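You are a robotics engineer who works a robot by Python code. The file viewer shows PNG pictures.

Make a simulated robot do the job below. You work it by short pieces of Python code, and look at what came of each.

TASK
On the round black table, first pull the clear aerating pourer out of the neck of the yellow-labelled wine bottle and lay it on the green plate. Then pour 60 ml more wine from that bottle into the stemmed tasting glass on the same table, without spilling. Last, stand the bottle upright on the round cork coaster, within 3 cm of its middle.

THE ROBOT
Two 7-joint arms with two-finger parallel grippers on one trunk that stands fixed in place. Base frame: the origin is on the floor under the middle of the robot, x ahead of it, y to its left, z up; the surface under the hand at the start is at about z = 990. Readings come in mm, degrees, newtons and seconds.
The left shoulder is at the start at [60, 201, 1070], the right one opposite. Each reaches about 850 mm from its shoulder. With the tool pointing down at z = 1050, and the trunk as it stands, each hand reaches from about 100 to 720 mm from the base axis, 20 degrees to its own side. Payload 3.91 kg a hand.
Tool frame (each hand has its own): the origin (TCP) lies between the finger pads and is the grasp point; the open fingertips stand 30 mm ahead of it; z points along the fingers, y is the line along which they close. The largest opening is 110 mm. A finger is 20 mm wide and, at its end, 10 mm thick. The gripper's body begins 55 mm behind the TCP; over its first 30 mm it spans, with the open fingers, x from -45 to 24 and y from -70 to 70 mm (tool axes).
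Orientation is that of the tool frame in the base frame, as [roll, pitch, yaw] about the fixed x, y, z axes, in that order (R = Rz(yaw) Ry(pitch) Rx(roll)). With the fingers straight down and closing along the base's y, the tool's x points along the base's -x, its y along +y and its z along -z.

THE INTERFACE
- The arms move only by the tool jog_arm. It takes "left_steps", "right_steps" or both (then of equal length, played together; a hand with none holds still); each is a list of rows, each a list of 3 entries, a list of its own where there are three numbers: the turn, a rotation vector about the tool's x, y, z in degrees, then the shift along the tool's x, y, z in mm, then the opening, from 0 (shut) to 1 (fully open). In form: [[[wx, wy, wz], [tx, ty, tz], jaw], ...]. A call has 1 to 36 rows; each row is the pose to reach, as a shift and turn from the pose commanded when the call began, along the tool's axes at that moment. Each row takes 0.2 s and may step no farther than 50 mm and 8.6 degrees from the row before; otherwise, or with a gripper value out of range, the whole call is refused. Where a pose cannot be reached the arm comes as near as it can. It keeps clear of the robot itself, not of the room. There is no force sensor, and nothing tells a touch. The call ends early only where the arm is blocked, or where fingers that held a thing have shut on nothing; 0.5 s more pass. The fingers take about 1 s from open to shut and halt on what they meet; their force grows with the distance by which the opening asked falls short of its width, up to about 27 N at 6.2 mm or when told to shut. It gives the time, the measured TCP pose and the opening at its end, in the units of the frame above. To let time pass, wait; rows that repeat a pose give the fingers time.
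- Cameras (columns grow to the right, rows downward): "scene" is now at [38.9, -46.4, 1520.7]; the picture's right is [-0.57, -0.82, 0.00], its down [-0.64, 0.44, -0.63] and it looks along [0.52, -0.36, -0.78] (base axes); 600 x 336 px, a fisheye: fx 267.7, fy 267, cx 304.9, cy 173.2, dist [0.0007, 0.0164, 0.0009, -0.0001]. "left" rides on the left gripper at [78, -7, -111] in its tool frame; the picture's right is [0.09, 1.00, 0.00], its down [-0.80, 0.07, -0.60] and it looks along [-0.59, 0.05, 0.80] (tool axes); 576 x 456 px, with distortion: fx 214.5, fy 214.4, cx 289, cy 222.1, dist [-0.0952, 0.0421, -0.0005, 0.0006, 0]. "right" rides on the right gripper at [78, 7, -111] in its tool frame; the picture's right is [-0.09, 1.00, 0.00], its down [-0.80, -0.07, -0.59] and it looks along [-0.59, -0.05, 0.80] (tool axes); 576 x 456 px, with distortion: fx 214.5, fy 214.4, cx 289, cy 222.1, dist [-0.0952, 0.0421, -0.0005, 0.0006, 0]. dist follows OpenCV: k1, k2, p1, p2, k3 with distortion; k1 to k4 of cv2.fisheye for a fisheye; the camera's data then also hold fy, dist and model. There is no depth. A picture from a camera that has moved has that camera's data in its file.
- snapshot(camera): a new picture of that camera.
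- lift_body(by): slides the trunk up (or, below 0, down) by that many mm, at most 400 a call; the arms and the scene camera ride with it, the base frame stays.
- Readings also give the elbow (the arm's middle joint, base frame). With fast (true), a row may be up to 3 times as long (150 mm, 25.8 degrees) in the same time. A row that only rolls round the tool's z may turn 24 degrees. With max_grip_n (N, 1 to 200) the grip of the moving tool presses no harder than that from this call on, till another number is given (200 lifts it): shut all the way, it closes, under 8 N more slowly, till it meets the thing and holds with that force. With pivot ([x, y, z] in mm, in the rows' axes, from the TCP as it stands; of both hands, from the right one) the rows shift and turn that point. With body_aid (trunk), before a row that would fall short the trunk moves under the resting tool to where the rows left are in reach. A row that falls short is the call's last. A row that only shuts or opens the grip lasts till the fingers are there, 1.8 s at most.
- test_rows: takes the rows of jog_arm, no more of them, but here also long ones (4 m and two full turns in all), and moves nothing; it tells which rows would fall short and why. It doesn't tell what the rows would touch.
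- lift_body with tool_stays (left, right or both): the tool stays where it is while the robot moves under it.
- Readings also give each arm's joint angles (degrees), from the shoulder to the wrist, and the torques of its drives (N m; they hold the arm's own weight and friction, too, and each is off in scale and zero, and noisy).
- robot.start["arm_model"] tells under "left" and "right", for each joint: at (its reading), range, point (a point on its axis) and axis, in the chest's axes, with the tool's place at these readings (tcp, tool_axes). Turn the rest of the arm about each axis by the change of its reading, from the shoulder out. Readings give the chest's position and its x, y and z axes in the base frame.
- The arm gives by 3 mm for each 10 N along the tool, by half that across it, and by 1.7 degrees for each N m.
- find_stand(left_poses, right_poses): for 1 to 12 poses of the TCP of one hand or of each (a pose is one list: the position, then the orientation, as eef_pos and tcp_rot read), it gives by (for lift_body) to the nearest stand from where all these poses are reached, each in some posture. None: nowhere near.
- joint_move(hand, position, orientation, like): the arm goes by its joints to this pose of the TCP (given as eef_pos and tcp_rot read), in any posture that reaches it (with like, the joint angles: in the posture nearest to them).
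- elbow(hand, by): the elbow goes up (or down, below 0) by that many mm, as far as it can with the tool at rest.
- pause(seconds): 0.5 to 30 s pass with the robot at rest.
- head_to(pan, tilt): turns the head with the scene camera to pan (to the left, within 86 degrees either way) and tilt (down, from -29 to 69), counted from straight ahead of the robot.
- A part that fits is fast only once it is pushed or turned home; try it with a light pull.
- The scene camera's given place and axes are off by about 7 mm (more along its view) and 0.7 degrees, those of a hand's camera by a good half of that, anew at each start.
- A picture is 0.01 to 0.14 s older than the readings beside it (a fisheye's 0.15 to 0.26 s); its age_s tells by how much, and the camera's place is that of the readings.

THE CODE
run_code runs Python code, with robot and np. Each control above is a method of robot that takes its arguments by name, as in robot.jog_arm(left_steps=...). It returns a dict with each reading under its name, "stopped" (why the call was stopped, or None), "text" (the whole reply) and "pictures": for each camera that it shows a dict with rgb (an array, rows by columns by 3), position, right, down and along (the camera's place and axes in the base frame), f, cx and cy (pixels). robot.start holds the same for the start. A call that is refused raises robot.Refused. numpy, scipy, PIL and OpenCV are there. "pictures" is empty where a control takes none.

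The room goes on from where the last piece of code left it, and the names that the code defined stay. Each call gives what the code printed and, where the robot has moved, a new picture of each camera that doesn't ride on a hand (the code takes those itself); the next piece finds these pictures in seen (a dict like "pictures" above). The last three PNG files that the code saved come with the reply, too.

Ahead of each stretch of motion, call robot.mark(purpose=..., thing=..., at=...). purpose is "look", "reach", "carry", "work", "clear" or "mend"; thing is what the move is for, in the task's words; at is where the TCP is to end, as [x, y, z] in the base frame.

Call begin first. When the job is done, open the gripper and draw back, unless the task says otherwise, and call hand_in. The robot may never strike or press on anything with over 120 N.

Request:
begin()

```text
The code runs in /workdir/runs/start0.
time_s: 0.0
left_eef_pos: [420.1, 201.5, 1213.6]
left_tcp_rot: [-180.0, -0.1, 180.0]
left_width: 109.9
left_joint angles: [-17.6, 11.3, 1.1, 79.3, -19.3, 95.8, 17.8]
left_joint torques: [-4.7, -6.79, 0.89, -7.4, 0.11, 0.07, 0.06]
left_elbow: [124.6, 298.1, 1389.3]
right_eef_pos: [420.4, -202.9, 1214.5]
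right_tcp_rot: [179.9, -0.1, -179.9]
right_width: 110.1
right_joint angles: [-6.5, 11.5, 14.9, 79.3, -21.7, 96.7, 20.1]
right_joint torques: [-3.78, -7.95, 2.62, -5.58, -0.06, 0.02, -0.14]
right_elbow: [129.0, -308.4, 1385.2]
trunk travel left (down, up): [-514.0, 76.0]
chest position: [1.4, -0.3, 1070.5]
chest axes: [[1.0, 0.0, -0.0015], [0.0, 1.0, 0.0], [0.0015, 0.0, 1.0]]
head pan, tilt: [-34.8, 51.0]
at 0 s; pictures: scene
```

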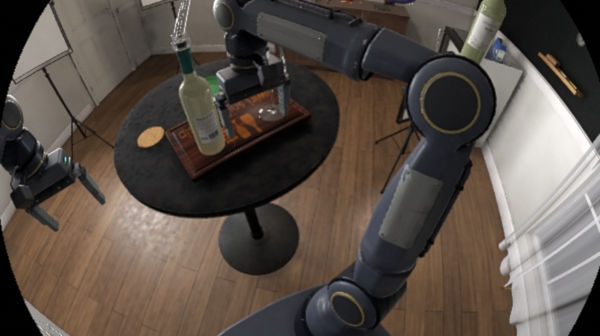

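```python
from PIL import Image
import cv2, json
print(robot.start.keys())
print(robot.start['arm_model'])
for c in ['scene','left','right']:
    r=robot.snapshot(camera=c)
    p=r['pictures'][c]
    print({k:v for k,v in p.items() if k!='rgb'})
    im=Image.fromarray(p['rgb']); im=im.resize((im.width*2,im.height*2),Image.LANCZOS); im.save(c+'.png')
    globals()['p0_'+c]=p
print(r['text'])
```

```text
dict_keys(['stopped', 'text', 'time_s', 'left_eef_pos', 'left_tcp_rot', 'left_width', 'left_joint angles', 'left_joint torques', 'left_elbow', 'right_eef_pos', 'right_tcp_rot', 'right_width', 'right_joint angles', 'right_joint torques', 'right_elbow', 'trunk travel left (down, up)', 'chest position', 'chest axes', 'head pan, tilt', 'pictures', 'arm_model'])
{'left': {'at': [-17.57, 11.26, 1.14, 79.29, -19.29, 95.77, 17.81], 'range': [[-129.0, 129.0], [-84.0, 118.0], [-147.0, 147.0], [2.0, 152.0], [-164.0, 164.0], [-115.0, 115.0], [-172.0, 172.0]], 'point': [[58.6, 146.3, -150.9], [58.4, 201.4, 0.3], [77.1, 229.9, 95.8], [120.9, 296.4, 318.6], [215.4, 266.0, 328.9], [416.3, 201.5, 350.6], [416.5, 201.5, 280.6]], 'axis': [[-0.0014, 0.3429, 0.9394], [0.3024, 0.8955, -0.3265], [-0.1847, -0.281, -0.9418], [0.321, 0.8884, -0.328], [-0.947, 0.3044, -0.1024], [0.3059, 0.9521, 0.0007], [-0.002, -0.0001, 1.0]], 'slides': [False, False, False, False, False, False, False], 'tcp': [416.7, 201.5, 145.6], 'tool_axes': [[-1.0, 0.0, -0.002], [0.0, 1.0, 0.0001], [0.002, 0.0001, -1.0]]}, 'right': {'at': [-6.45, 11.51, 14.9, 79.28, -21.71, 96.67, 20.06], 'range': [[-129.0, 129.0], [-84.0, 118.0], [-147.0, 147.0], [2.0, 152.0], [-164.0, 164.0], [-115.0, 115.0], [-172.0, 172.0]], 'point': [[58.6, -146.2, -150.9], [58.4, -201.4, 0.3], [78.4, -233.3, 94.5], [125.0, -307.8, 314.1], [218.1, -273.8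, 325.9], [416.0, -201.6, 350.9], [416.1, -201.6, 280.9]], 'axis': [[0.0014, 0.3429, -0.9394], [-0.1128, 0.9334, 0.3405], [0.1969, -0.3149, 0.9285], [-0.3594, 0.8579, 0.3672], [0.9329, 0.3403, 0.1179], [-0.3427, 0.9394, -0.0001], [0.0018, 0.0005, -1.0]], 'slides': [False, False, False, False, False, False, False], 'tcp': [416.4, -201.5, 145.9], 'tool_axes': [[-1.0, 0.0004, -0.0018], [0.0004, 1.0, 0.0005], [0.0018, 0.0005, -1.0]]}}
{'position': array([  38.9,  -46.4, 1520.7]), 'right': array([-5.704e-01, -8.214e-01,  8.000e-04]), 'down': array([-0.6394,  0.4434, -0.6281]), 'along': array([ 0.5156, -0.3588, -0.7781]), 'f': 267.7, 'cx': 304.9, 'cy': 173.2, 'fy': 267.0, 'dist': array([ 0.0007,  0.0164,  0.0009, -0.0001]), 'model': 'fisheye', 'age_s': 0.187}
{'position': array([ 342.5,  195.7, 1326.3]), 'right': array([-0.0885,  0.996 ,  0.0011]), 'down': array([0.802 , 0.0706, 0.5931]), 'along': array([ 0.5907,  0.0534, -0.8051]), 'f': 214.5, 'cx': 289.0, 'cy': 222.1, 'fy': 214.4, 'dist': array([-0.0952,  0.0421, -0.0005,  0.0006,  0.    ]), 'model': 'radial', 'age_s': 0.078}
{'position': array([ 342.3, -193.9, 1324.5]), 'right': array([0.0869, 0.9962, 0.0021]), 'down': array([ 0.8016, -0.0711,  0.5937]), 'along': array([ 0.5916, -0.0499, -0.8046]), 'f': 214.5, 'cx': 289.0, 'cy': 222.1, 'fy': 214.4, 'dist': array([-0.0952,  0.0421, -0.0005,  0.0006,  0.    ]), 'model': 'radial', 'age_s': 0.095}
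taken
at 0 s; pictures: scene.png, left.png, right.png
```

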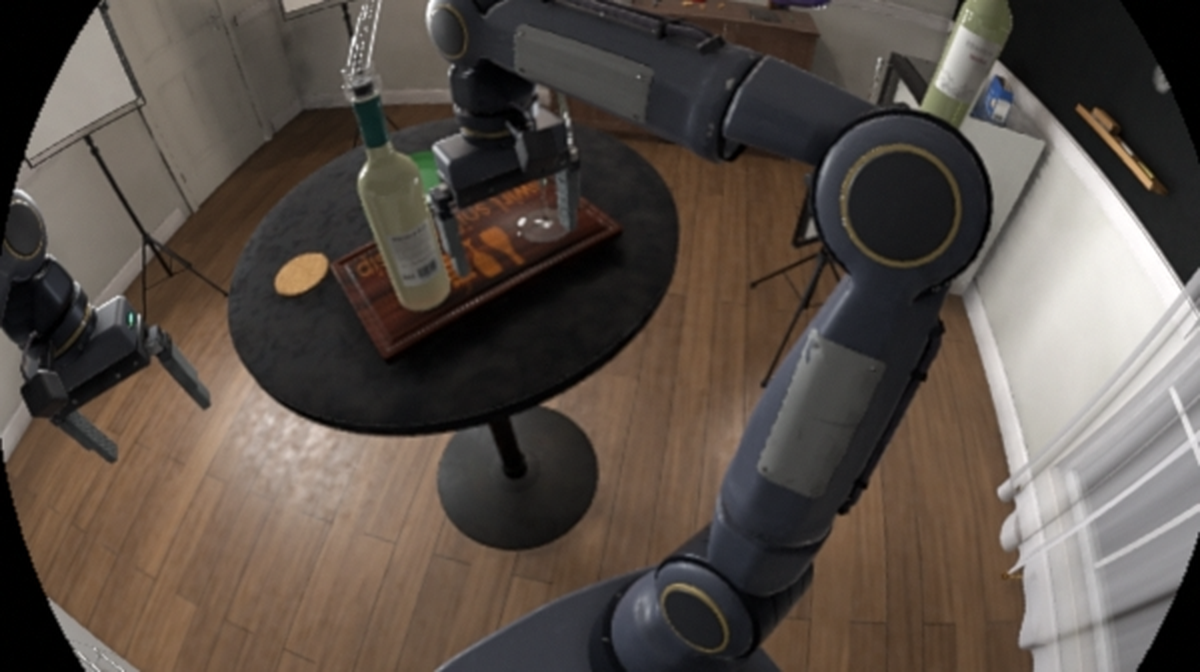

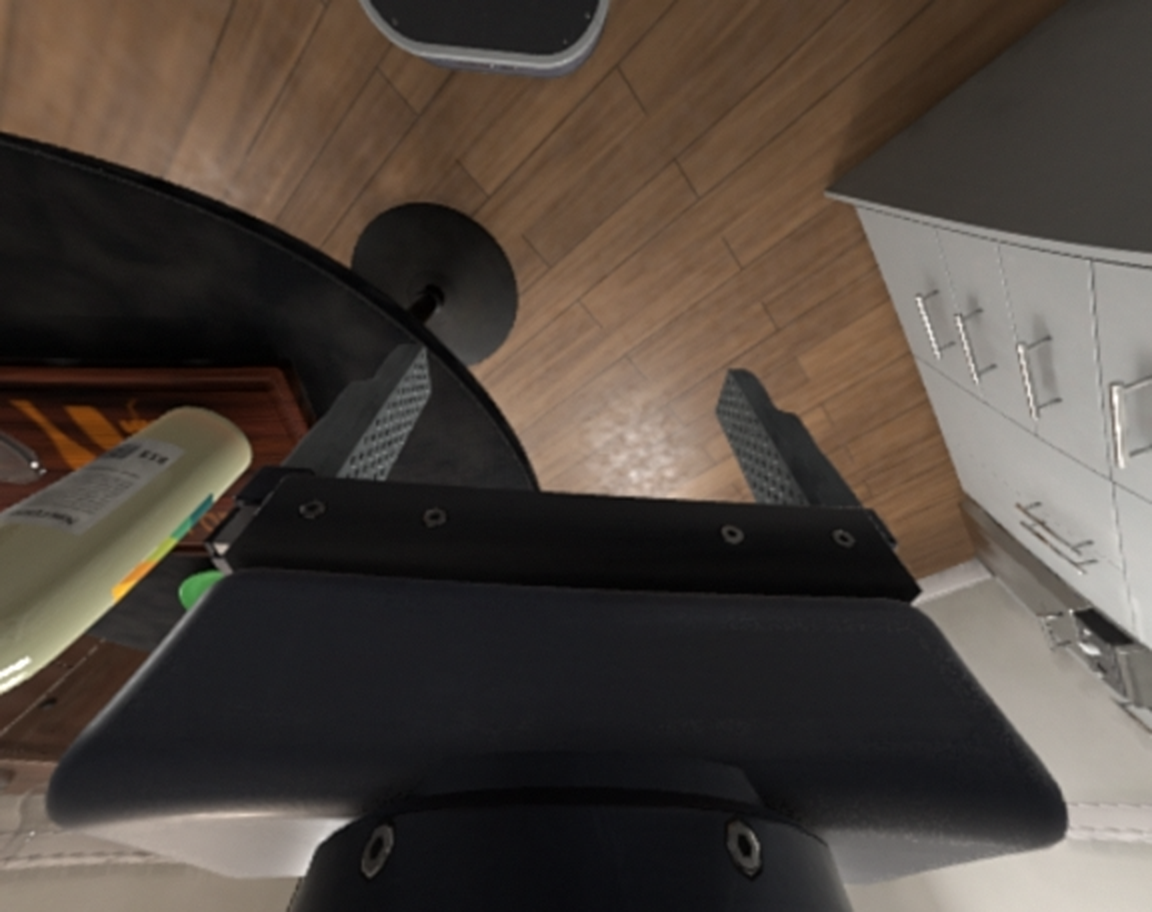

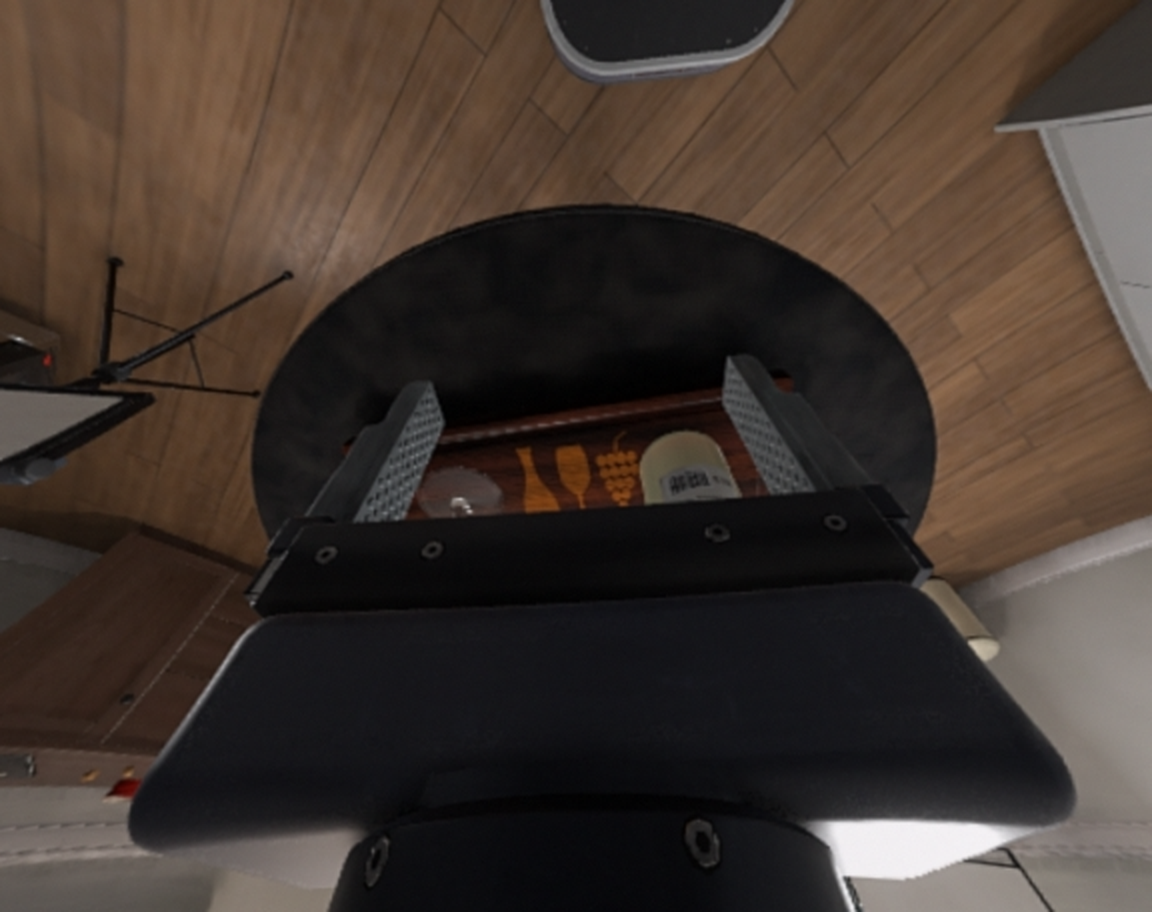

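```python
from scipy.spatial.transform import Rotation as Rot, Slerp
from scipy.optimize import least_squares
np.set_printoptions(precision=2,suppress=True,linewidth=160)
def Kof(p): return np.array([[p['f'],0,p['cx']],[0,p['fy'],p['cy']],[0,0,1.]])
def Rc(p): return np.stack([p['right'],p['down'],p['along']],1)
def ray(p,uv):
    uv=np.array(uv,float).reshape(-1,1,2)
    if p['model']=='fisheye': n=cv2.fisheye.undistortPoints(uv,Kof(p),np.array(p['dist'],float))
    else: n=cv2.undistortPointsIter(uv,Kof(p),np.array(p['dist'],float),None,None,(3,100,1e-9))
    n=n.reshape(-1,2); d=np.c_[n,np.ones(len(n))]@Rc(p).T
    d/=np.linalg.norm(d,axis=1)[:,None]
    return d if len(d)>1 else d[0]
def proj(p,X):
    X=np.array(X,float).reshape(-1,3); c=(X-p['position'])@Rc(p)
    if p['model']=='fisheye':
        r=np.hypot(c[:,0],c[:,1]); th=np.arctan2(r,c[:,2]); k=p['dist']
        td=th*(1+k[0]*th**2+k[1]*th**4+k[2]*th**6+k[3]*th**8)
        uv=np.c_[p['f']*td*c[:,0]/r+p['cx'],p['fy']*td*c[:,1]/r+p['cy']]
    else:
        uv=cv2.projectPoints(c,np.zeros(3),np.zeros(3),Kof(p),np.array(p['dist'],float))[0].reshape(-1,2)
    return uv if len(uv)>1 else uv[0]
def onz(p,uv,z):
    d=np.atleast_2d(ray(p,uv)); t=(z-p['position'][2])/d[:,2]
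    X=p['position']+d*t[:,None]
    return X if len(X)>1 else X[0]
def tri(obs):
    A=np.zeros((3,3));b=np.zeros(3)
    for p,uv in obs:
        d=ray(p,uv);M=np.eye(3)-np.outer(d,d);A+=M;b+=M@p['position']
    X=np.linalg.solve(A,b)
    return X,[np.round(proj(p,X)-uv,1) for p,uv in obs]
def crop(p,box,s,name,grid=20,gain=1.0,pts=None,gamma=1.0):
    x0,y0,x1,y1=box
    a=p['rgb'][y0:y1,x0:x1].astype(float)
    a=np.clip(255*(a/255)**gamma*gain,0,255).astype(np.uint8)
    a=np.ascontiguousarray(cv2.resize(a,None,fx=s,fy=s,interpolation=cv2.INTER_CUBIC))
    if grid:
        for x in range((x0//grid+1)*grid,x1,grid):
            X=int((x-x0+.5)*s); cv2.line(a,(X,0),(X,8),(0,255,255),1); cv2.putText(a,str(x),(X-12,20),0,.4,(0,255,255),1)
            for y in range((y0//grid+1)*grid,y1,grid):
                cv2.circle(a,(X,int((y-y0+.5)*s)),1,(0,255,255),-1)
        for y in range((y0//grid+1)*grid,y1,grid):
            Y=int((y-y0+.5)*s); cv2.line(a,(0,Y),(8,Y),(0,255,255),1); cv2.putText(a,str(y),(10,Y+4),0,.4,(0,255,255),1)
    if pts is not None:
        for u,v in np.atleast_2d(pts):
            if abs(u)<5000 and abs(v)<5000: cv2.circle(a,(int((u-x0+.5)*s),int((v-y0+.5)*s)),1,(255,0,255),-1)
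    Image.fromarray(a).save(name)
crop(p0_scene,(110,0,350,200),5,'a.png',gamma=0.8)
crop(p0_left,(0,140,220,380),4,'b.png',gamma=0.8)
crop(p0_right,(160,150,420,280),4,'c.png',gamma=0.8)
```

```text
at 0 s; pictures: a.png, b.png, c.png
```

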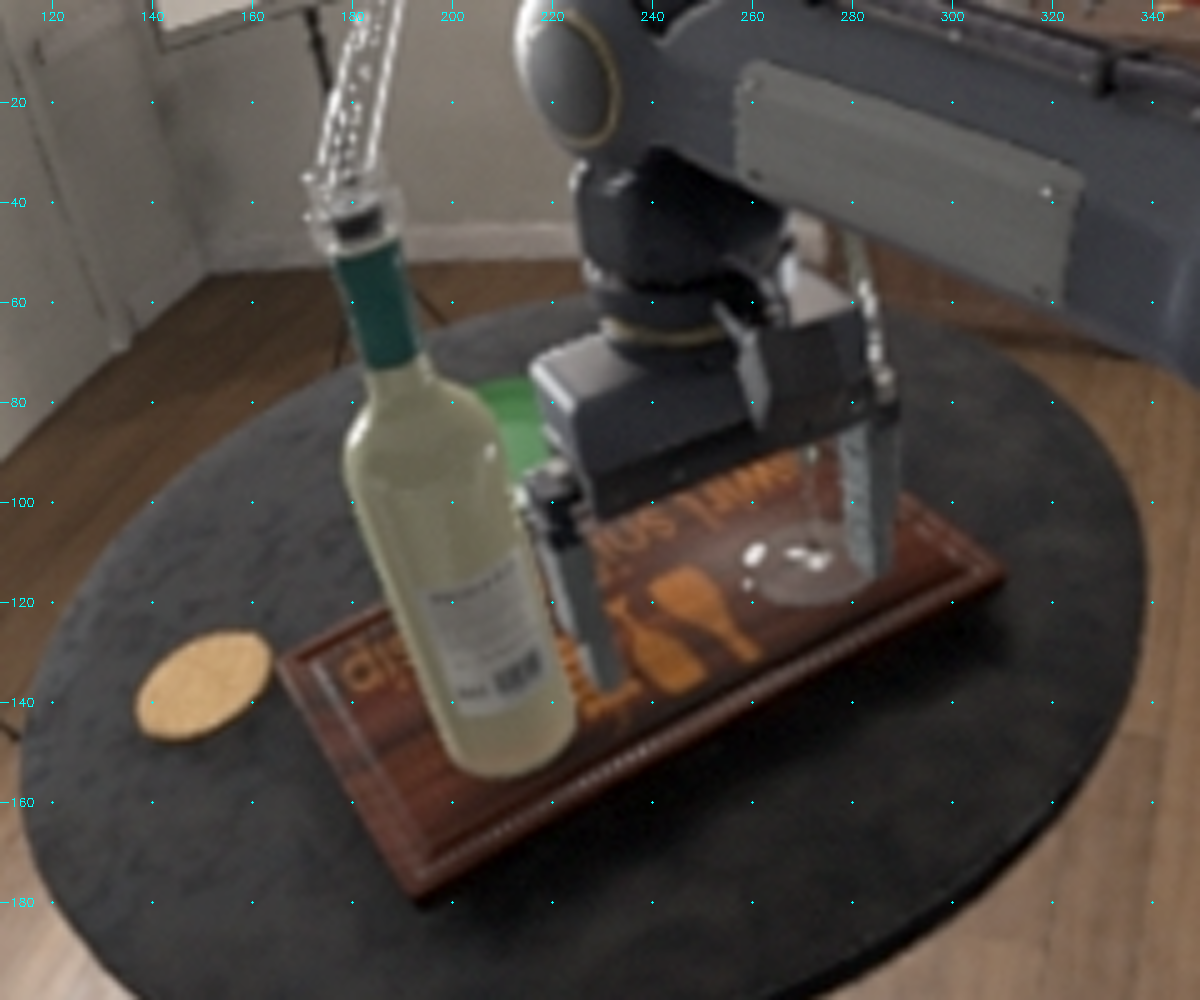

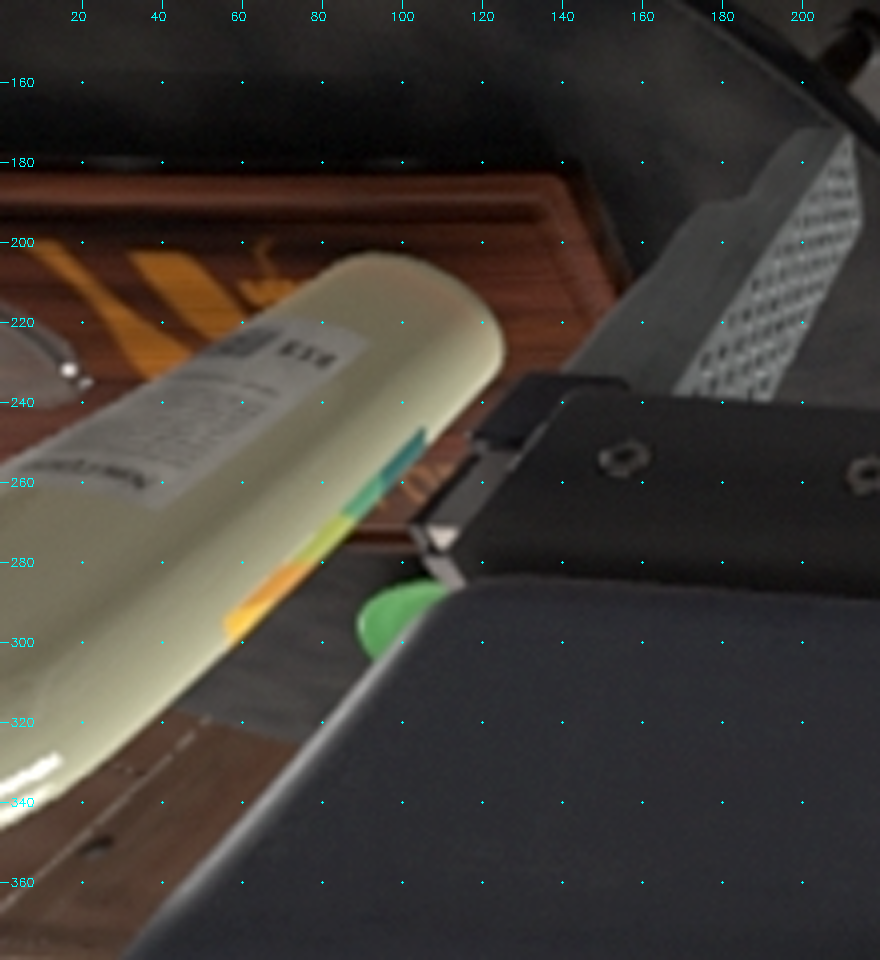

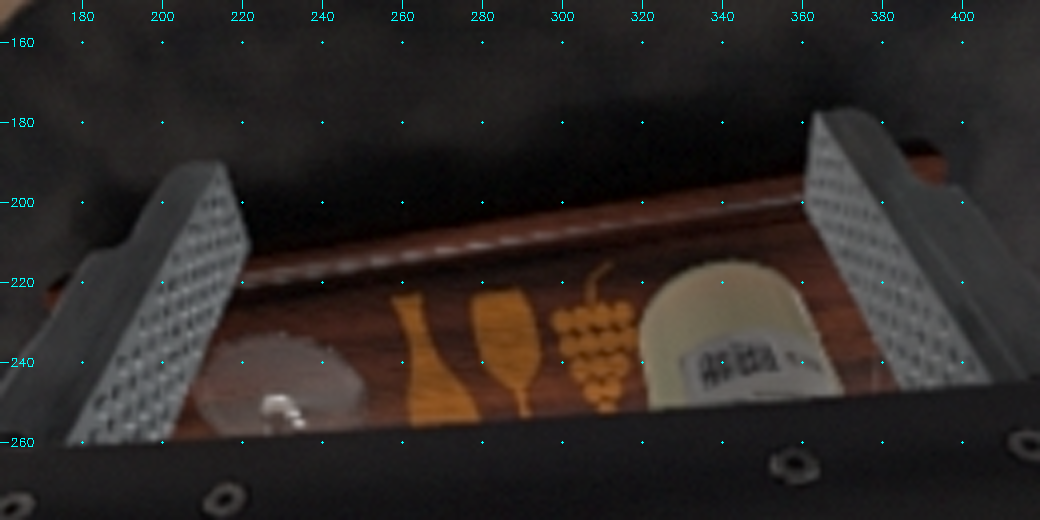

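```python
S,L,Rr=p0_scene,p0_left,p0_right
print('tray corner NL',tri([(S,(193.5,179)),(L,(140,184)),(Rr,(395,189))]))
print('tray corner NR',tri([(S,(310.5,114)),(Rr,(171,223))]))
print('bottle print top',tri([(S,(259,130.5)),(L,(11,200)),(Rr,(261,223.5))]))
print('glass foot',tri([(S,(272,112)),(Rr,(229,248))]))
for z in (990,1000,1010):
    print(z,'coaster',onz(S,(150.3,136.5),z),'bottle base',onz(S,(211,146),z),onz(Rr,(342,232),z), 'plate',onz(S,(213,76),z),onz(L,(89,296),z))
    print(onz(S,[(115,145),(338,115),(200,216),(240,59),(280,194),(140,100)],z))
robot.mark(purpose='look',thing='yellow-labelled wine bottle and its pourer',at=[420,-203,1214])
r=robot.head_to(pan=-15,tilt=36)
print(r['text'])
```

```text
tray corner NL (array([ 515.41,  -35.89, 1017.47]), [array([-0.4,  0.6]), array([-0.7,  1.1]), array([-0.5, -0.5])])
tray corner NR (array([ 545.38, -420.48, 1024.35]), [array([ 0.5, -0.6]), array([ 1.2, -0.5])])
bottle print top (array([ 564.04, -259.52, 1022.56]), [array([1.2, 0.8]), array([-0.9,  1.5]), array([1.5, 0.4])])
glass foot (array([ 605.56, -325.58, 1035.17]), [array([ 0.9, -0.2]), array([1.4, 0.2])])
990 coaster [809.56  39.19 990.  ] bottle base [ 630.57 -124.39  990.  ] [ 622.5 -110.2  990. ] plate [1025.53 -274.42  990.  ] [ 896.63 -320.41  990.  ]
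[[ 863.71  172.65  990.  ]
 [ 526.15 -513.14  990.  ]
 [ 425.04  -10.96  990.  ]
 [1090.82 -426.86  990.  ]
 [ 371.72 -205.04  990.  ]
 [1086.84   40.73  990.  ]]
1000 coaster [ 795.04   37.58 1000.  ] bottle base [ 619.42 -122.92 1000.  ] [ 614.12 -112.7  1000.  ] plate [1006.94 -270.12 1000.  ] [ 880.15 -305.07 1000.  ]
[[ 848.16  168.52 1000.  ]
 [ 516.97 -504.34 1000.  ]
 [ 417.77  -11.63 1000.  ]
 [1071.   -419.69 1000.  ]
 [ 365.45 -202.05 1000.  ]
 [1067.09   39.09 1000.  ]]
1010 coaster [ 780.52   35.96 1010.  ] bottle base [ 608.27 -121.45 1010.  ] [ 605.75 -115.2  1010.  ] plate [ 988.35 -265.82 1010.  ] [ 863.68 -289.72 1010.  ]
[[ 832.62  164.39 1010.  ]
 [ 507.79 -495.55 1010.  ]
 [ 410.49  -12.3  1010.  ]
 [1051.18 -412.52 1010.  ]
 [ 359.18 -199.06 1010.  ]
 [1047.35   37.45 1010.  ]]
time_s: 1.2
left_eef_pos: [420.3, 201.6, 1213.4]
left_tcp_rot: [-180.0, -0.1, 180.0]
left_width: 109.9
left_joint angles: [-17.5, 11.3, 1.1, 79.3, -19.3, 95.8, 17.8]
left_joint torques: [-4.83, -6.85, 0.86, -7.42, 0.13, 0.11, 0.04]
left_elbow: [124.6, 298.1, 1389.3]
right_eef_pos: [420.6, -202.8, 1214.2]
right_tcp_rot: [179.9, -0.1, -179.9]
right_width: 110.1
right_joint angles: [-6.5, 11.6, 14.9, 79.2, -21.7, 96.7, 20.1]
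right_joint torques: [-3.77, -7.8, 2.56, -5.59, -0.06, 0.04, -0.14]
right_elbow: [129.0, -308.4, 1385.2]
trunk travel left (down, up): [-514.0, 76.0]
chest position: [1.4, -0.3, 1070.5]
chest axes: [[1.0, 0.0, -0.0015], [0.0, 1.0, 0.0], [0.0015, 0.0, 1.0]]
head pan, tilt: [-15.0, 36.1]
at 1 s; pictures: scene
```

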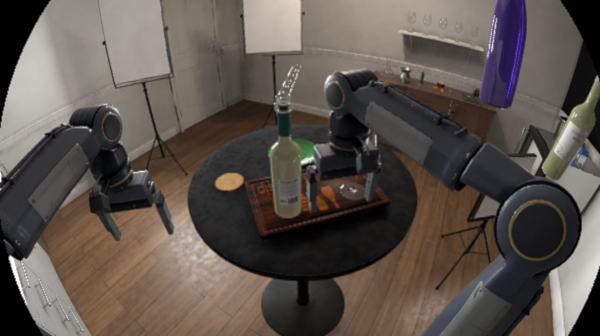

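```python
def avg(cam,n=6):
    ps=[robot.snapshot(camera=cam)['pictures'][cam] for i in range(n)]
    p=dict(ps[-1]); p['rgb']=np.mean([q['rgb'].astype(float) for q in ps],0).round().astype(np.uint8); return p
S1=avg('scene')
print({k:v for k,v in S1.items() if k!='rgb'})
crop(S1,(245,55,335,145),11,'a.png',grid=10)
crop(S1,(180,100,430,290),5,'b.png',gamma=0.8)
crop(S1,(0,0,600,336),2,'c.png',grid=0,gamma=0.8)
```

```text
{'position': array([  63.1,  -24.4, 1543.6]), 'right': array([-0.26, -0.97,  0.  ]), 'down': array([-0.57,  0.15, -0.81]), 'along': array([ 0.78, -0.21, -0.59]), 'f': 267.7, 'cx': 304.9, 'cy': 173.2, 'fy': 267.0, 'dist': array([ 0.  ,  0.02,  0.  , -0.  ]), 'model': 'fisheye', 'age_s': 0.186}
at 1 s; pictures: a.png, b.png, c.png
```

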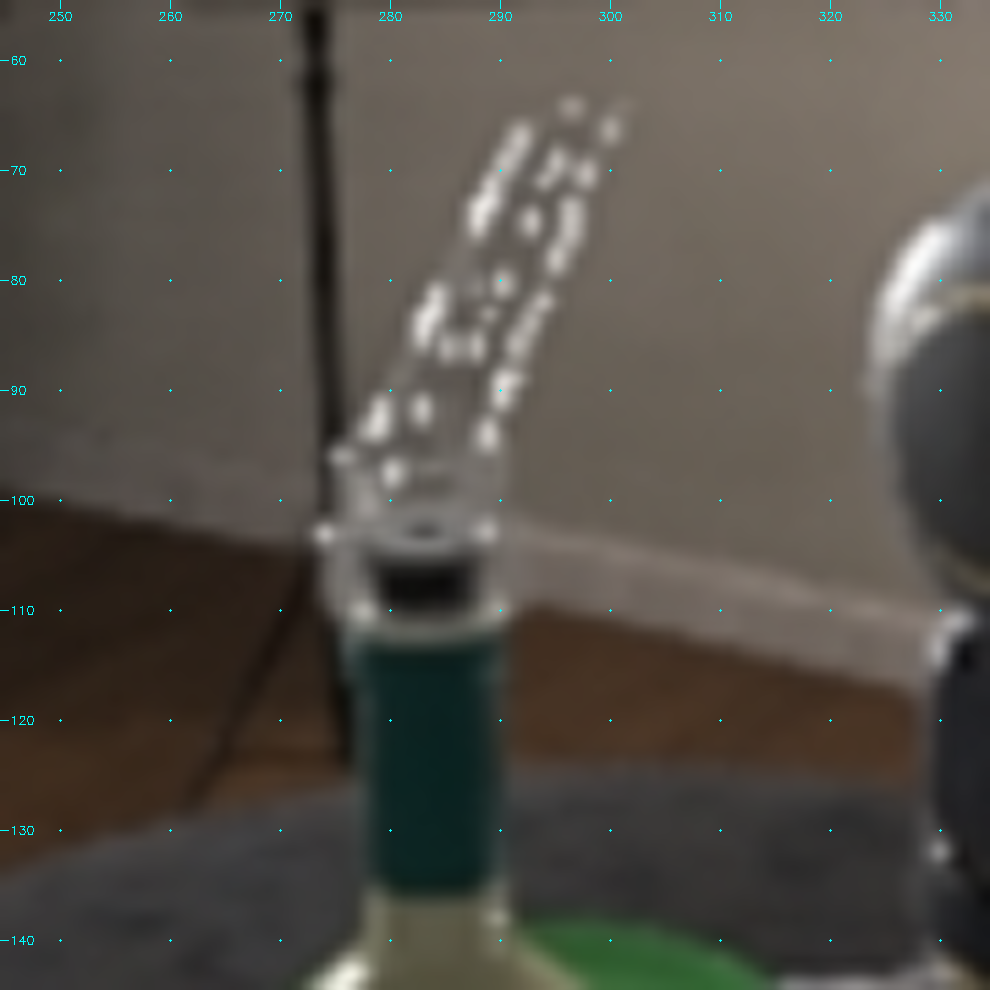

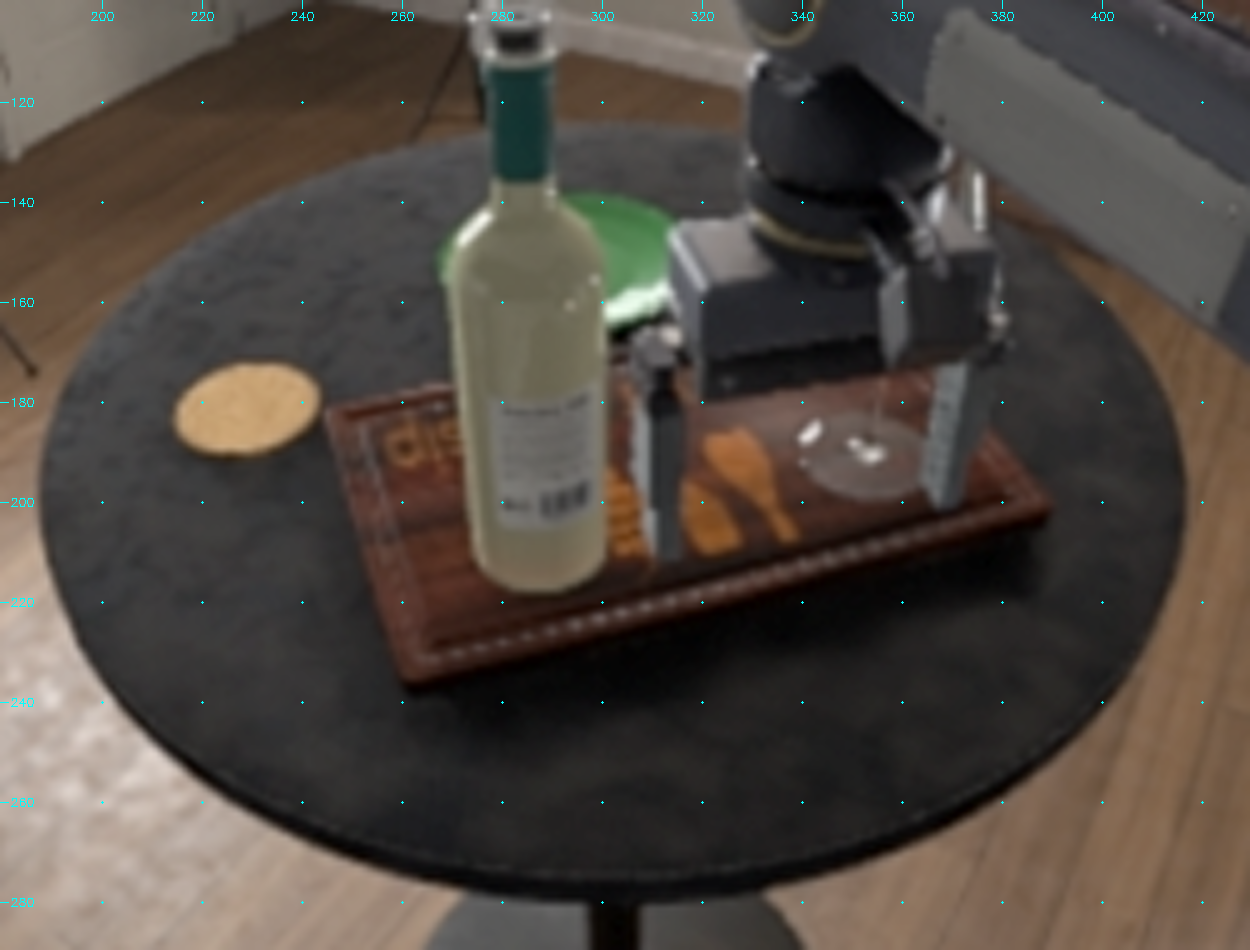

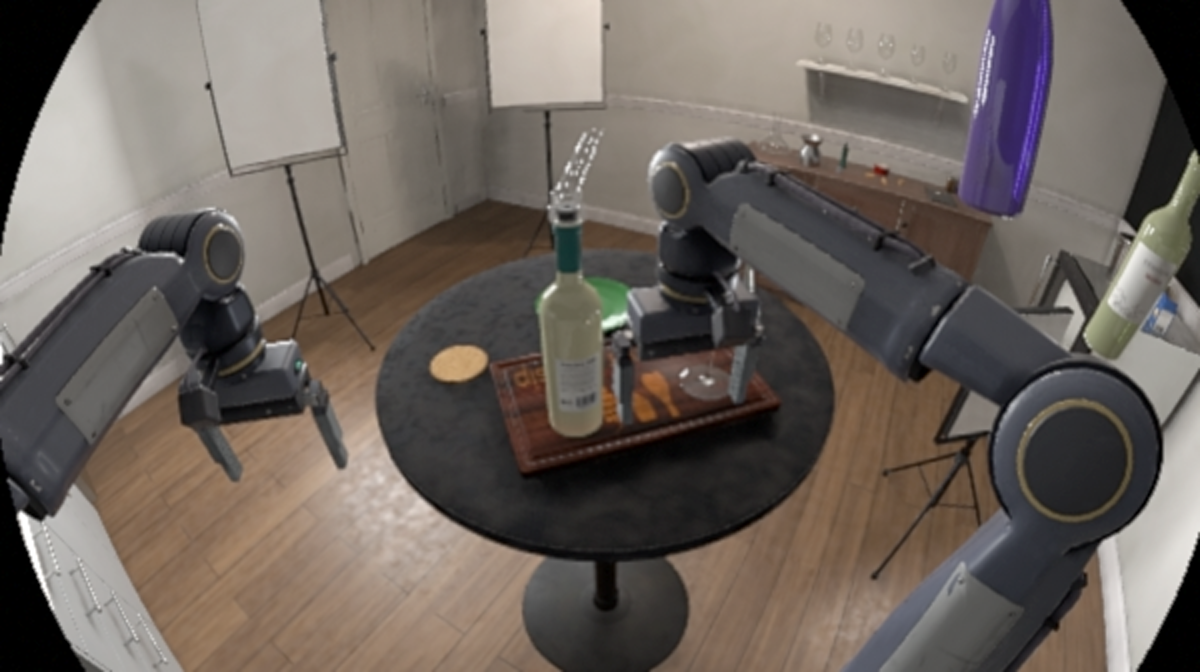

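```python
crop(S,(430,0,560,110),6,'a.png',grid=10)
crop(S1,(470,0,600,200),5,'b.png',grid=10)
def circfit(P):
    P=np.array(P)[:,:2]
    s=least_squares(lambda c:np.linalg.norm(P-c[:2],axis=1)-c[2],[*P.mean(0),50]); return s.x,s.fun
for z in (990,1000):
    print('table',circfit(onz(S1,[(187.5,200),(200,170),(240,137),(300,124),(400,163),(416.5,200),(300,276),(240,263),(380,254)],z)))
    print('table R',circfit(onz(Rr,[(126,230),(300,106),(467,220),(150,170),(430,150)],z)))
    print('coaster',circfit(onz(S1,[(214,184),(243.5,179),(232,171.7),(226,190.6),(219,175.5),(239,186.5)],z+4)))
    print('plate',circfit(onz(S1,[(267.5,152),(298,138),(313,142.5),(302,165),(312,162)],z+15)))
print('tray',onz(S1,[(261,236),(389.5,202),(245,181.5)],1020))
print('glass foot',circfit(onz(S1,[(339,190),(352,199),(350,181.5),(363,197),(362,185)],1022)))
print('bottle bottom',onz(S1,[(288,217.5),(274.5,209),(301,208)],1020))
```

```text
table (array([ 784.41, -207.72,  396.81]), array([  1.5 , -11.97,   0.37,  11.72, -10.66,   0.62,   5.05,   1.96,   1.41]))
table R (array([ 781.82, -214.32,  395.89]), array([ 0.65,  0.41, -0.34, -1.09,  0.36]))
coaster (array([813.16,  45.18,  52.75]), array([-0.43, -0.65,  0.38,  0.25,  0.09,  0.36]))
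plate (array([ 925.8 , -211.81,  102.39]), array([-0.77,  2.13, -2.31, -0.21,  1.15]))
table (array([ 771.38, -204.41,  389.64]), array([  1.47, -11.76,   0.36,  11.51, -10.47,   0.61,   4.96,   1.93,   1.38]))
table R (array([ 768.68, -213.71,  384.06]), array([ 0.63,  0.4 , -0.33, -1.05,  0.35]))
coaster (array([799.51,  43.91,  51.79]), array([-0.43, -0.64,  0.37,  0.25,  0.09,  0.35]))
plate (array([ 909.78, -208.33,  100.49]), array([-0.75,  2.09, -2.26, -0.21,  1.13]))
tray [[ 519.31  -30.78 1020.  ]
 [ 547.5  -415.93 1020.  ]
 [ 759.71  -11.42 1020.  ]]
glass foot (array([ 628.35, -327.98,   42.34]), array([-0.12, -0.25,  0.44,  0.47, -0.54]))
bottle bottom [[ 567.84 -112.48 1020.  ]
 [ 610.17  -82.64 1020.  ]
 [ 595.36 -156.1  1020.  ]]
at 1 s; pictures: a.png, b.png
```

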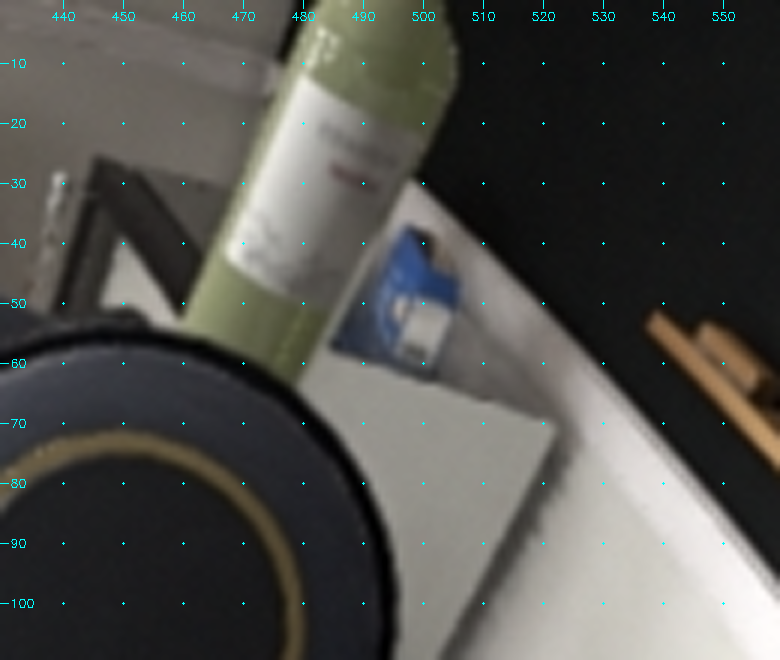

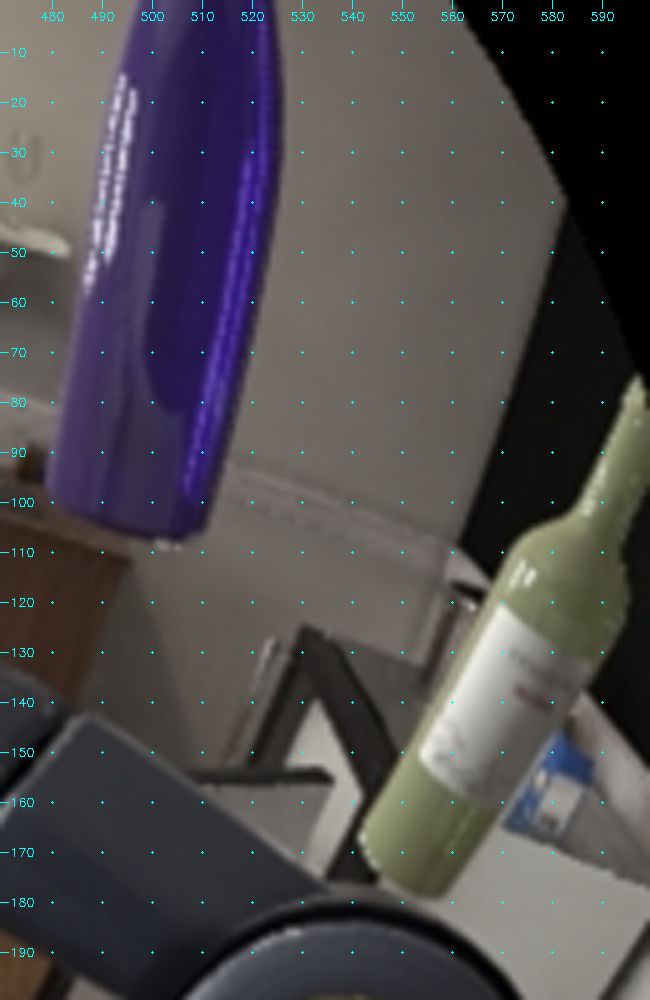

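```python
print(tri([(S,(487.5,29)),(S1,(576,138.5))]))
print(tri([(S,(480,12)),(S1,(570,120))]))
print(tri([(S,(467,42)),(S1,(553,151))]))
crop(S,(360,0,440,40),8,'a.png',grid=10)
d=ray(S1,(494,104)); print(d,[S1['position']+d*t for t in (500,600,700,900,1200)])
print(np.degrees(np.arccos(ray(S1,(479,97))@ray(S1,(511,104)))))
def onvert(p,uv,xy):
    # point on the ray in the vertical plane through xy which faces the camera
    d=ray(p,uv); n=np.r_[np.array(xy)-p['position'][:2],0]; n/=np.linalg.norm(n)
    t=((np.r_[xy,0]-p['position'])@n)/(d@n); return p['position']+d*t
B=np.array([604,-119.5])
for nm,uv in dict(neckL=(277.3,122),neckR=(290,122),foilbot=(283.7,134.3),lip=(283.2,109.5),rubtop=(283,103),colL=(274,103),colR=(291.5,103),coltop=(283,96),tip=(297,65),tip2=(301,64),shL=(269.3,155),shR=(300.5,155),mid=(288,84),midL=(282,83),midR=(293,86)).items():
    print(nm,onvert(S1,uv,B))
```

```text
(array([ 296.76, -853.97, 1338.65]), [array([ 0.1, -0.1]), array([-0.1,  0.1])])
(array([ 342.15, -872.84, 1371.86]), [array([-0.1,  0.1]), array([ 0.1, -0.1])])
(array([ 339.51, -836.95, 1274.04]), [array([-0.4,  0.2]), array([ 0.4, -0.2])])
[ 0.54 -0.81 -0.24] [array([ 332.68, -427.48, 1421.75]), array([ 386.6 , -508.1 , 1397.38]), array([ 440.52, -588.72, 1373.01]), array([ 548.35, -749.95, 1324.26]), array([ 710.1 , -991.8 , 1251.15])]
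6.6680684330148745
neckL [ 606.35 -106.13 1286.82]
neckR [ 601.4  -134.27 1285.33]
foilbot [ 604.07 -119.09 1254.55]
lip [ 603.86 -120.32 1316.75]
rubtop [ 603.83 -120.44 1332.24]
colL [ 607.22 -101.21 1333.25]
colR [ 600.64 -138.63 1331.39]
coltop [ 603.74 -121.   1348.57]
tip [ 598.39 -151.39 1416.61]
tip2 [ 596.97 -159.5  1418.56]
shL [ 610.51  -82.48 1199.99]
shR [ 597.42 -156.91 1195.51]
mid [ 601.76 -132.26 1375.41]
midL [ 603.93 -119.9  1378.2 ]
midR [ 599.95 -142.55 1370.5 ]
at 1 s; pictures: a.png
```

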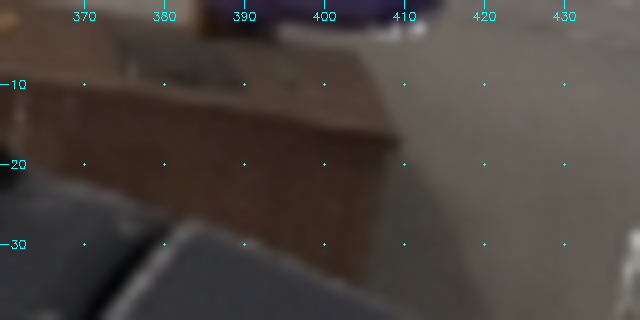

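```python
print('purple',tri([(S,(408.5,3.3)),(S1,(503,108.5))]))
AM=robot.start['arm_model']
def unit(v): v=np.array(v,float); return v/np.linalg.norm(v)
def fk(h,q,chest=(1.4,-0.3,1070.5),full=False):
    m=AM[h]; R=np.eye(3); t=np.zeros(3); pts=[];axs=[]
    for i in range(7):
        p=np.array(m['point'][i]); a=unit(m['axis'][i]); pts.append(R@p+t+chest); axs.append(R@a)
        Ri=Rot.from_rotvec(a*np.radians(q[i]-m['at'][i])).as_matrix()
        t=t+R@(p-Ri@p); R=R@Ri
    P=R@np.array(m['tcp'])+t+chest; T=R@np.array(m['tool_axes']).T
    return (P,T,np.array(pts),np.array(axs)) if full else (P,T)
def ik(h,P,T,q0,chest=(1.4,-0.3,1070.5),w=0.02):
    rg=np.array(AM[h]['range']); q0=np.clip(np.array(q0,float),rg[:,0]+.1,rg[:,1]-.1)
    def f(q):
        p,t=fk(h,q,chest); return np.r_[p-P,Rot.from_matrix(t@T.T).as_rotvec()*200,w*(q-q0)]
    s=least_squares(f,q0,bounds=(rg[:,0],rg[:,1])); return s.x,np.linalg.norm(s.fun[:6])
def toolR(yaw,down,roll=0):
    y,d=np.radians([yaw,down]); z=np.array([np.cos(y)*np.cos(d),np.sin(y)*np.cos(d),-np.sin(d)])
    yy=np.array([-np.sin(y),np.cos(y),0]); x=np.cross(yy,z)
    return np.stack([x,yy,z],1)@Rot.from_euler('z',roll,degrees=True).as_matrix()
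def rpy(T): return Rot.from_matrix(T).as_euler('xyz',degrees=True)
def meas(r,h): return np.array(r[h+'_eef_pos'],float),Rot.from_euler('xyz',r[h+'_tcp_rot'],degrees=True).as_matrix()
qL=r['left_joint angles'];qR=r['right_joint angles']
last=r
for cz in (1070,1140):
    ch=(1.4,-.3,cz); print('chest',cz)
    q=qL
    for nm,P,T in [('way',(400,100,1180),toolR(-45,10)),('grasp',(604,-119,1140),toolR(-30,10)),('aside',(620,20,1200),toolR(-20,10)),
        ('pour45',(650,-150,1200),Rot.from_rotvec(unit([np.cos(-.3),np.sin(-.3),0])*np.radians(45)).as_matrix()@toolR(-17,10)),
        ('pour',(685,-135,1250),Rot.from_rotvec(unit([np.cos(-.3),np.sin(-.3),0])*np.radians(88)).as_matrix()@toolR(-17,10)),('coaster',(813,45,1115),toolR(-15,10))]:
        q,e=ik('left',np.array(P),T,q,ch); print(nm,q,round(e,1),'elbow',fk('left',q,ch,True)[2][3])
    s=unit([-0.05,-0.37,0.92])
    for dl in (20,30):
        f=unit(np.array([1,0,0])-s*s[0]); d=np.radians(dl)
        z=-s*np.cos(d)+f*np.sin(d); x=-s*np.sin(d)-f*np.cos(d); T=np.stack([x,np.cross(z,x),z],1)
        q,e=ik('right',np.array([598,-138,1388]),T,qR,ch); print('pourer',dl,q,round(e,1),fk('right',q,ch,True)[2][[3,5]].ravel())
        q,e=ik('right',np.array([598,-138,1440]),T,q,ch); print('pulled',dl,q,round(e,1))
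    for dn in (25,30,35):
        for xx in (870,885,900):
            q,e=ik('right',np.array([xx,-190,1027]),toolR(-5,dn,160),[0,70,0,20,0,20,160],ch); print('lay',dn,xx,q,round(e,1))
```

```text
purple (array([ 415.34, -597.7 , 1374.1 ]), [array([-0.8,  0.6]), array([ 0.9, -0.5])])
chest 1070
way [-84.47 -29.42 -62.97 135.25 -43.28  -3.81  -2.  ] 0.0 elbow [  43.49  457.38 1290.1 ]
grasp [-59.95  49.35 -39.72  94.36  -9.24 -26.51  19.31] 0.0 elbow [ 187.83   68.15 1353.43]
aside [-55.92  33.89 -44.68  99.4  -15.69 -20.22  17.69] 0.0 elbow [ 164.97  150.76 1387.54]
pour45 [-74.9   74.49 -73.86  72.32 -14.16  -0.4   18.66] 0.0 elbow [ 144.36  -63.19 1263.23]
pour [-69.71  76.4  -79.26  63.15 -33.43   1.72  -1.36] 0.0 elbow [ 173.46  -61.02 1250.84]
coaster [-27.04  63.03 -33.37  56.23 -31.24 -14.21  38.96] 0.0 elbow [ 327.85  125.12 1261.65]
pourer 20 [-19.17  45.07  15.58   2.   -21.48 107.41  16.85] 16.8 [ 285.46 -209.7  1321.78  499.61 -209.68 1548.61]
pulled 20 [-21.21  42.02  15.57   2.   -22.47 104.93  18.04] 44.9
pourer 30 [-17.25  36.43  15.87  19.72 -22.48  93.19  20.51] 0.0 [ 251.11 -238.97 1346.41  486.62 -202.23 1547.66]
pulled 30 [-22.66  41.82  14.05   2.   -24.9  100.45  17.93] 21.4
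lay 25 870 [-12.67  75.64 -38.09  30.37   5.92  14.13 172.  ] 0.0
lay 25 885 [ -9.24  80.88 -41.3   17.69   9.79  20.68 172.  ] 0.1
lay 25 900 [ -4.81  87.15 -76.31   3.11  45.27  27.44 172.  ] 6.8
lay 30 870 [-10.19  76.56 -33.27  23.15   1.84  24.02 172.  ] 0.0
lay 30 885 [ -4.59  85.31 -41.38   2.    10.83  34.62 172.  ] 1.6
lay 30 900 [ -4.24  85.77 -39.57   2.     9.05  32.23 172.  ] 14.5
lay 35 870 [ -6.07  80.51 -21.29   9.35  -8.86  37.36 172.  ] 0.0
lay 35 885 [ -4.39  84.23 -14.78   2.   -14.59  38.93 171.26] 10.7
lay 35 900 [ -4.08  84.72 -14.55   2.   -14.79  36.51 171.24] 23.2
chest 1140
way [-97.99 -30.71 -87.51 141.56 -37.34 -17.56 -19.74] 0.1 elbow [  83.49  461.43 1354.6 ]
grasp [-57.48  57.56 -38.91  97.05  -5.18 -36.84  18.78] 0.0 elbow [ 212.77   37.38 1393.32]
aside [-53.14  42.01 -45.08 104.47 -12.65 -32.73  18.65] 0.0 elbow [ 195.06  117.28 1438.48]
pour45 [-75.65  85.14 -77.77  77.03  -1.9   -7.03  17.56] 0.0 elbow [ 143.05  -95.52 1279.25]
pour [-70.96  89.64 -88.75  69.19 -19.42  -5.16   0.58] 0.0 elbow [ 169.9   -98.23 1252.12]
coaster [-30.96  73.83 -49.17  58.27 -22.26 -24.13  46.49] 0.0 elbow [ 337.97   76.57 1286.42]
pourer 20 [-10.51  35.13  18.09  32.68 -17.6   91.12  20.04] 0.0 [ 250.68 -263.1  1412.37  518.22 -208.46 1563.2 ]
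pulled 20 [-18.46  46.2   15.2    2.   -20.78 108.1   16.42] 7.4
pourer 30 [ -8.76  26.5   17.68  49.62 -19.07  73.83  23.32] 0.0 [ 208.46 -283.78 1432.52  486.66 -202.22 1547.7 ]
pulled 30 [-14.35  32.39  16.85  30.5  -21.38  86.85  21.99] 0.0
lay 25 870 [-11.25  81.97 -41.03  30.99  10.19   7.67 172.  ] 0.0
lay 25 885 [ -8.07  87.03 -46.98  18.73  16.39  14.25 172.  ] 0.1
lay 25 900 [ -3.54  93.28 -92.25   4.76  61.62  21.61 172.  ] 6.5
lay 30 870 [ -9.3   82.1  -37.29  25.4    6.68  16.73 172.  ] 0.0
lay 30 885 [ -4.61  89.7  -52.44   7.16  22.13  26.36 172.  ] 0.4
lay 30 900 [ -2.6   91.8  -76.76   2.31  46.47  27.05 172.  ] 12.8
lay 35 870 [ -6.41  83.95 -32.09  16.14   2.08  27.66 172.  ] 0.0
lay 35 885 [ -2.66  89.96 -36.68   2.     6.86  33.65 172.  ] 7.5
lay 35 900 [ -2.36  90.31 -34.42   2.     4.61  31.43 172.  ] 20.5
at 1 s; pictures: none, as the robot has not moved
```

```python
from scipy.interpolate import PchipInterpolator, CubicSpline
from scipy.spatial.transform import RotationSpline
CMD={h:[*meas(last,h),1.0] for h in ('left','right')}
def path(h,wps,n=None,vmax=36,wmax=7.0,ramp=0.25,start=None):
    W=[start or CMD[h]]+[[np.array(w[0],float),w[1],w[2]] for w in wps]
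    P=np.array([w[0] for w in W]); Rs=Rot.from_matrix([w[1] for w in W]); J=[w[2] for w in W]
    d=[max(np.linalg.norm(P[i+1]-P[i])/vmax,np.degrees((Rs[i+1]*Rs[i].inv()).magnitude())/wmax,0.05) for i in range(len(W)-1)]
    u=np.r_[0,np.cumsum(d)]
    if n is None: n=max(2,int(np.ceil(u[-1]/(1-ramp))))
    t=np.linspace(0,1,2001); v=np.minimum(1,np.minimum(t,1-t)/ramp); s=np.cumsum(v); s=(s-s[0])/(s[-1]-s[0])
    uu=np.interp(np.arange(1,n+1)/n,t,s)*u[-1]
    fp=PchipInterpolator(u,P); fr=RotationSpline(u,Rs) if len(W)>2 else Slerp(u,Rs)
    return [[fp(x),fr(min(x,u[-1])).as_matrix(),float(np.interp(x,u,J))] for x in uu]
def rows(h,poses):
    P0,T0,_=CMD[h]
    return [[np.degrees(Rot.from_matrix(T0.T@T).as_rotvec()).tolist(),(T0.T@(P-P0)).tolist(),float(np.clip(j,0,1))] for P,T,j in poses]
def show(r):
    print('t',r['time_s'],'stopped',r['stopped'])
    for h in ('left','right'):
        P,T=meas(r,h); print(h,P,'err',P-CMD[h][0],np.degrees(Rot.from_matrix(T@CMD[h][1].T).as_rotvec()),'w',r[h+'_width'],'\n  q',r[h+'_joint angles'],'tq',r[h+'_joint torques'],'el',r[h+'_elbow'])
def go(test=False,quiet=False,kw={},**pp):
    global last
    a={h+'_steps':rows(h,p) for h,p in pp.items()}
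    if test: print(robot.test_rows(**a)['text']); return
    r=robot.jog_arm(**a,**kw); last=r
    for h,p in pp.items(): CMD[h]=list(p[-1])
    if r['stopped']: print(r['text'])
    if not quiet: show(r)
    return r
def spoutgrasp(s,dl,az=0):
    s=unit(s); a=np.array([np.cos(np.radians(az)),np.sin(np.radians(az)),0]); f=unit(a-s*(s@a)); d=np.radians(dl)
    z=-s*np.cos(d)+f*np.sin(d); x=-s*np.sin(d)-f*np.cos(d); return np.stack([x,np.cross(z,x),z],1)
robot.mark(purpose='reach',thing='clear aerating pourer (right hand) and wine bottle (left hand)',at=[490,-165,1455])
r=robot.lift_body(by=70,tool_stays='left'); last=r
print(r['text'])
CMD={h:[*meas(r,h),1.0] for h in ('left','right')}
pl=path('left',[((420,60,1185),toolR(-40,2),1)],n=18)
pr=path('right',[((440,-190,1360),spoutgrasp([0,-.2,1],17),.8),((490,-165,1455),spoutgrasp([-0.05,-0.37,0.92],32),.6)],n=18)
go(test=True,left=pl,right=pr)
```

```text
time_s: 2.9
left_eef_pos: [422.6, 201.6, 1212.9]
left_tcp_rot: [-180.0, -0.1, 180.0]
left_width: 109.9
left_joint angles: [-14.8, 11.5, 0.2, 91.4, -19.5, 83.0, 18.4]
left_joint torques: [-4.91, -7.5, 1.06, -7.76, 0.14, 0.14, 0.06]
left_elbow: [124.9, 300.3, 1454.9]
right_eef_pos: [419.5, -200.6, 1284.0]
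right_tcp_rot: [179.9, -0.1, -179.9]
right_width: 110.1
right_joint angles: [-6.6, 11.6, 14.6, 79.2, -21.7, 96.7, 20.0]
right_joint torques: [-4.18, -7.72, 2.82, -5.87, -0.1, 0.1, -0.12]
right_elbow: [129.9, -309.3, 1453.9]
trunk travel left (down, up): [-584.0, 6.0]
chest position: [1.2, -0.1, 1140.6]
chest axes: [[1.0, 0.0, -0.0015], [0.0, 1.0, 0.0], [0.0015, 0.0, 1.0]]
head pan, tilt: [-15.0, 36.1]
every row is in reach
at 3 s; pictures: scene
```

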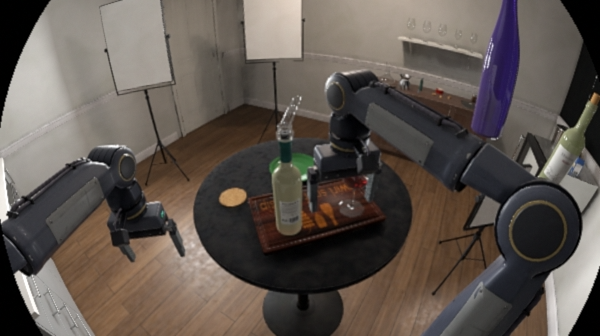

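```python
S2=avg('scene')
r=go(left=pl,right=pr)
S3=avg('scene');L3=avg('left');R3=avg('right')
crop(S3,(180,40,430,290),4,'a.png',gamma=0.8)
crop(L3,(0,0,576,300),2,'b.png',grid=50,gamma=0.8)
crop(R3,(0,0,576,300),2,'c.png',grid=50,gamma=0.8)
```

```text
t 8.1 stopped None
left [ 416.1   58.7 1187.4] err [-3.9 -1.3  2.4] [-0.1  0.2  0.1] w 109.9 
  q [-126.2, -28.1, -108.9, 143.4, -19.7, -41.1, -32.7] tq [-4.07, 7.34, 2.09, -3.49, -0.21, -0.64, 0.09] el [155.7, 423.6, 1374.5]
right [ 488.2 -167.  1455.7] err [-1.8 -2.   0.7] [-0.14 -0.12 -0.38] w 66.1 
  q [-10.0, 8.8, 17.6, 59.1, -16.7, 80.0, 25.5] tq [-3.63, -7.04, 2.61, -5.49, 0.13, -0.6, -0.14] el [111.2, -308.1, 1456.9]
at 8 s; pictures: scene, a.png, b.png, c.png
```

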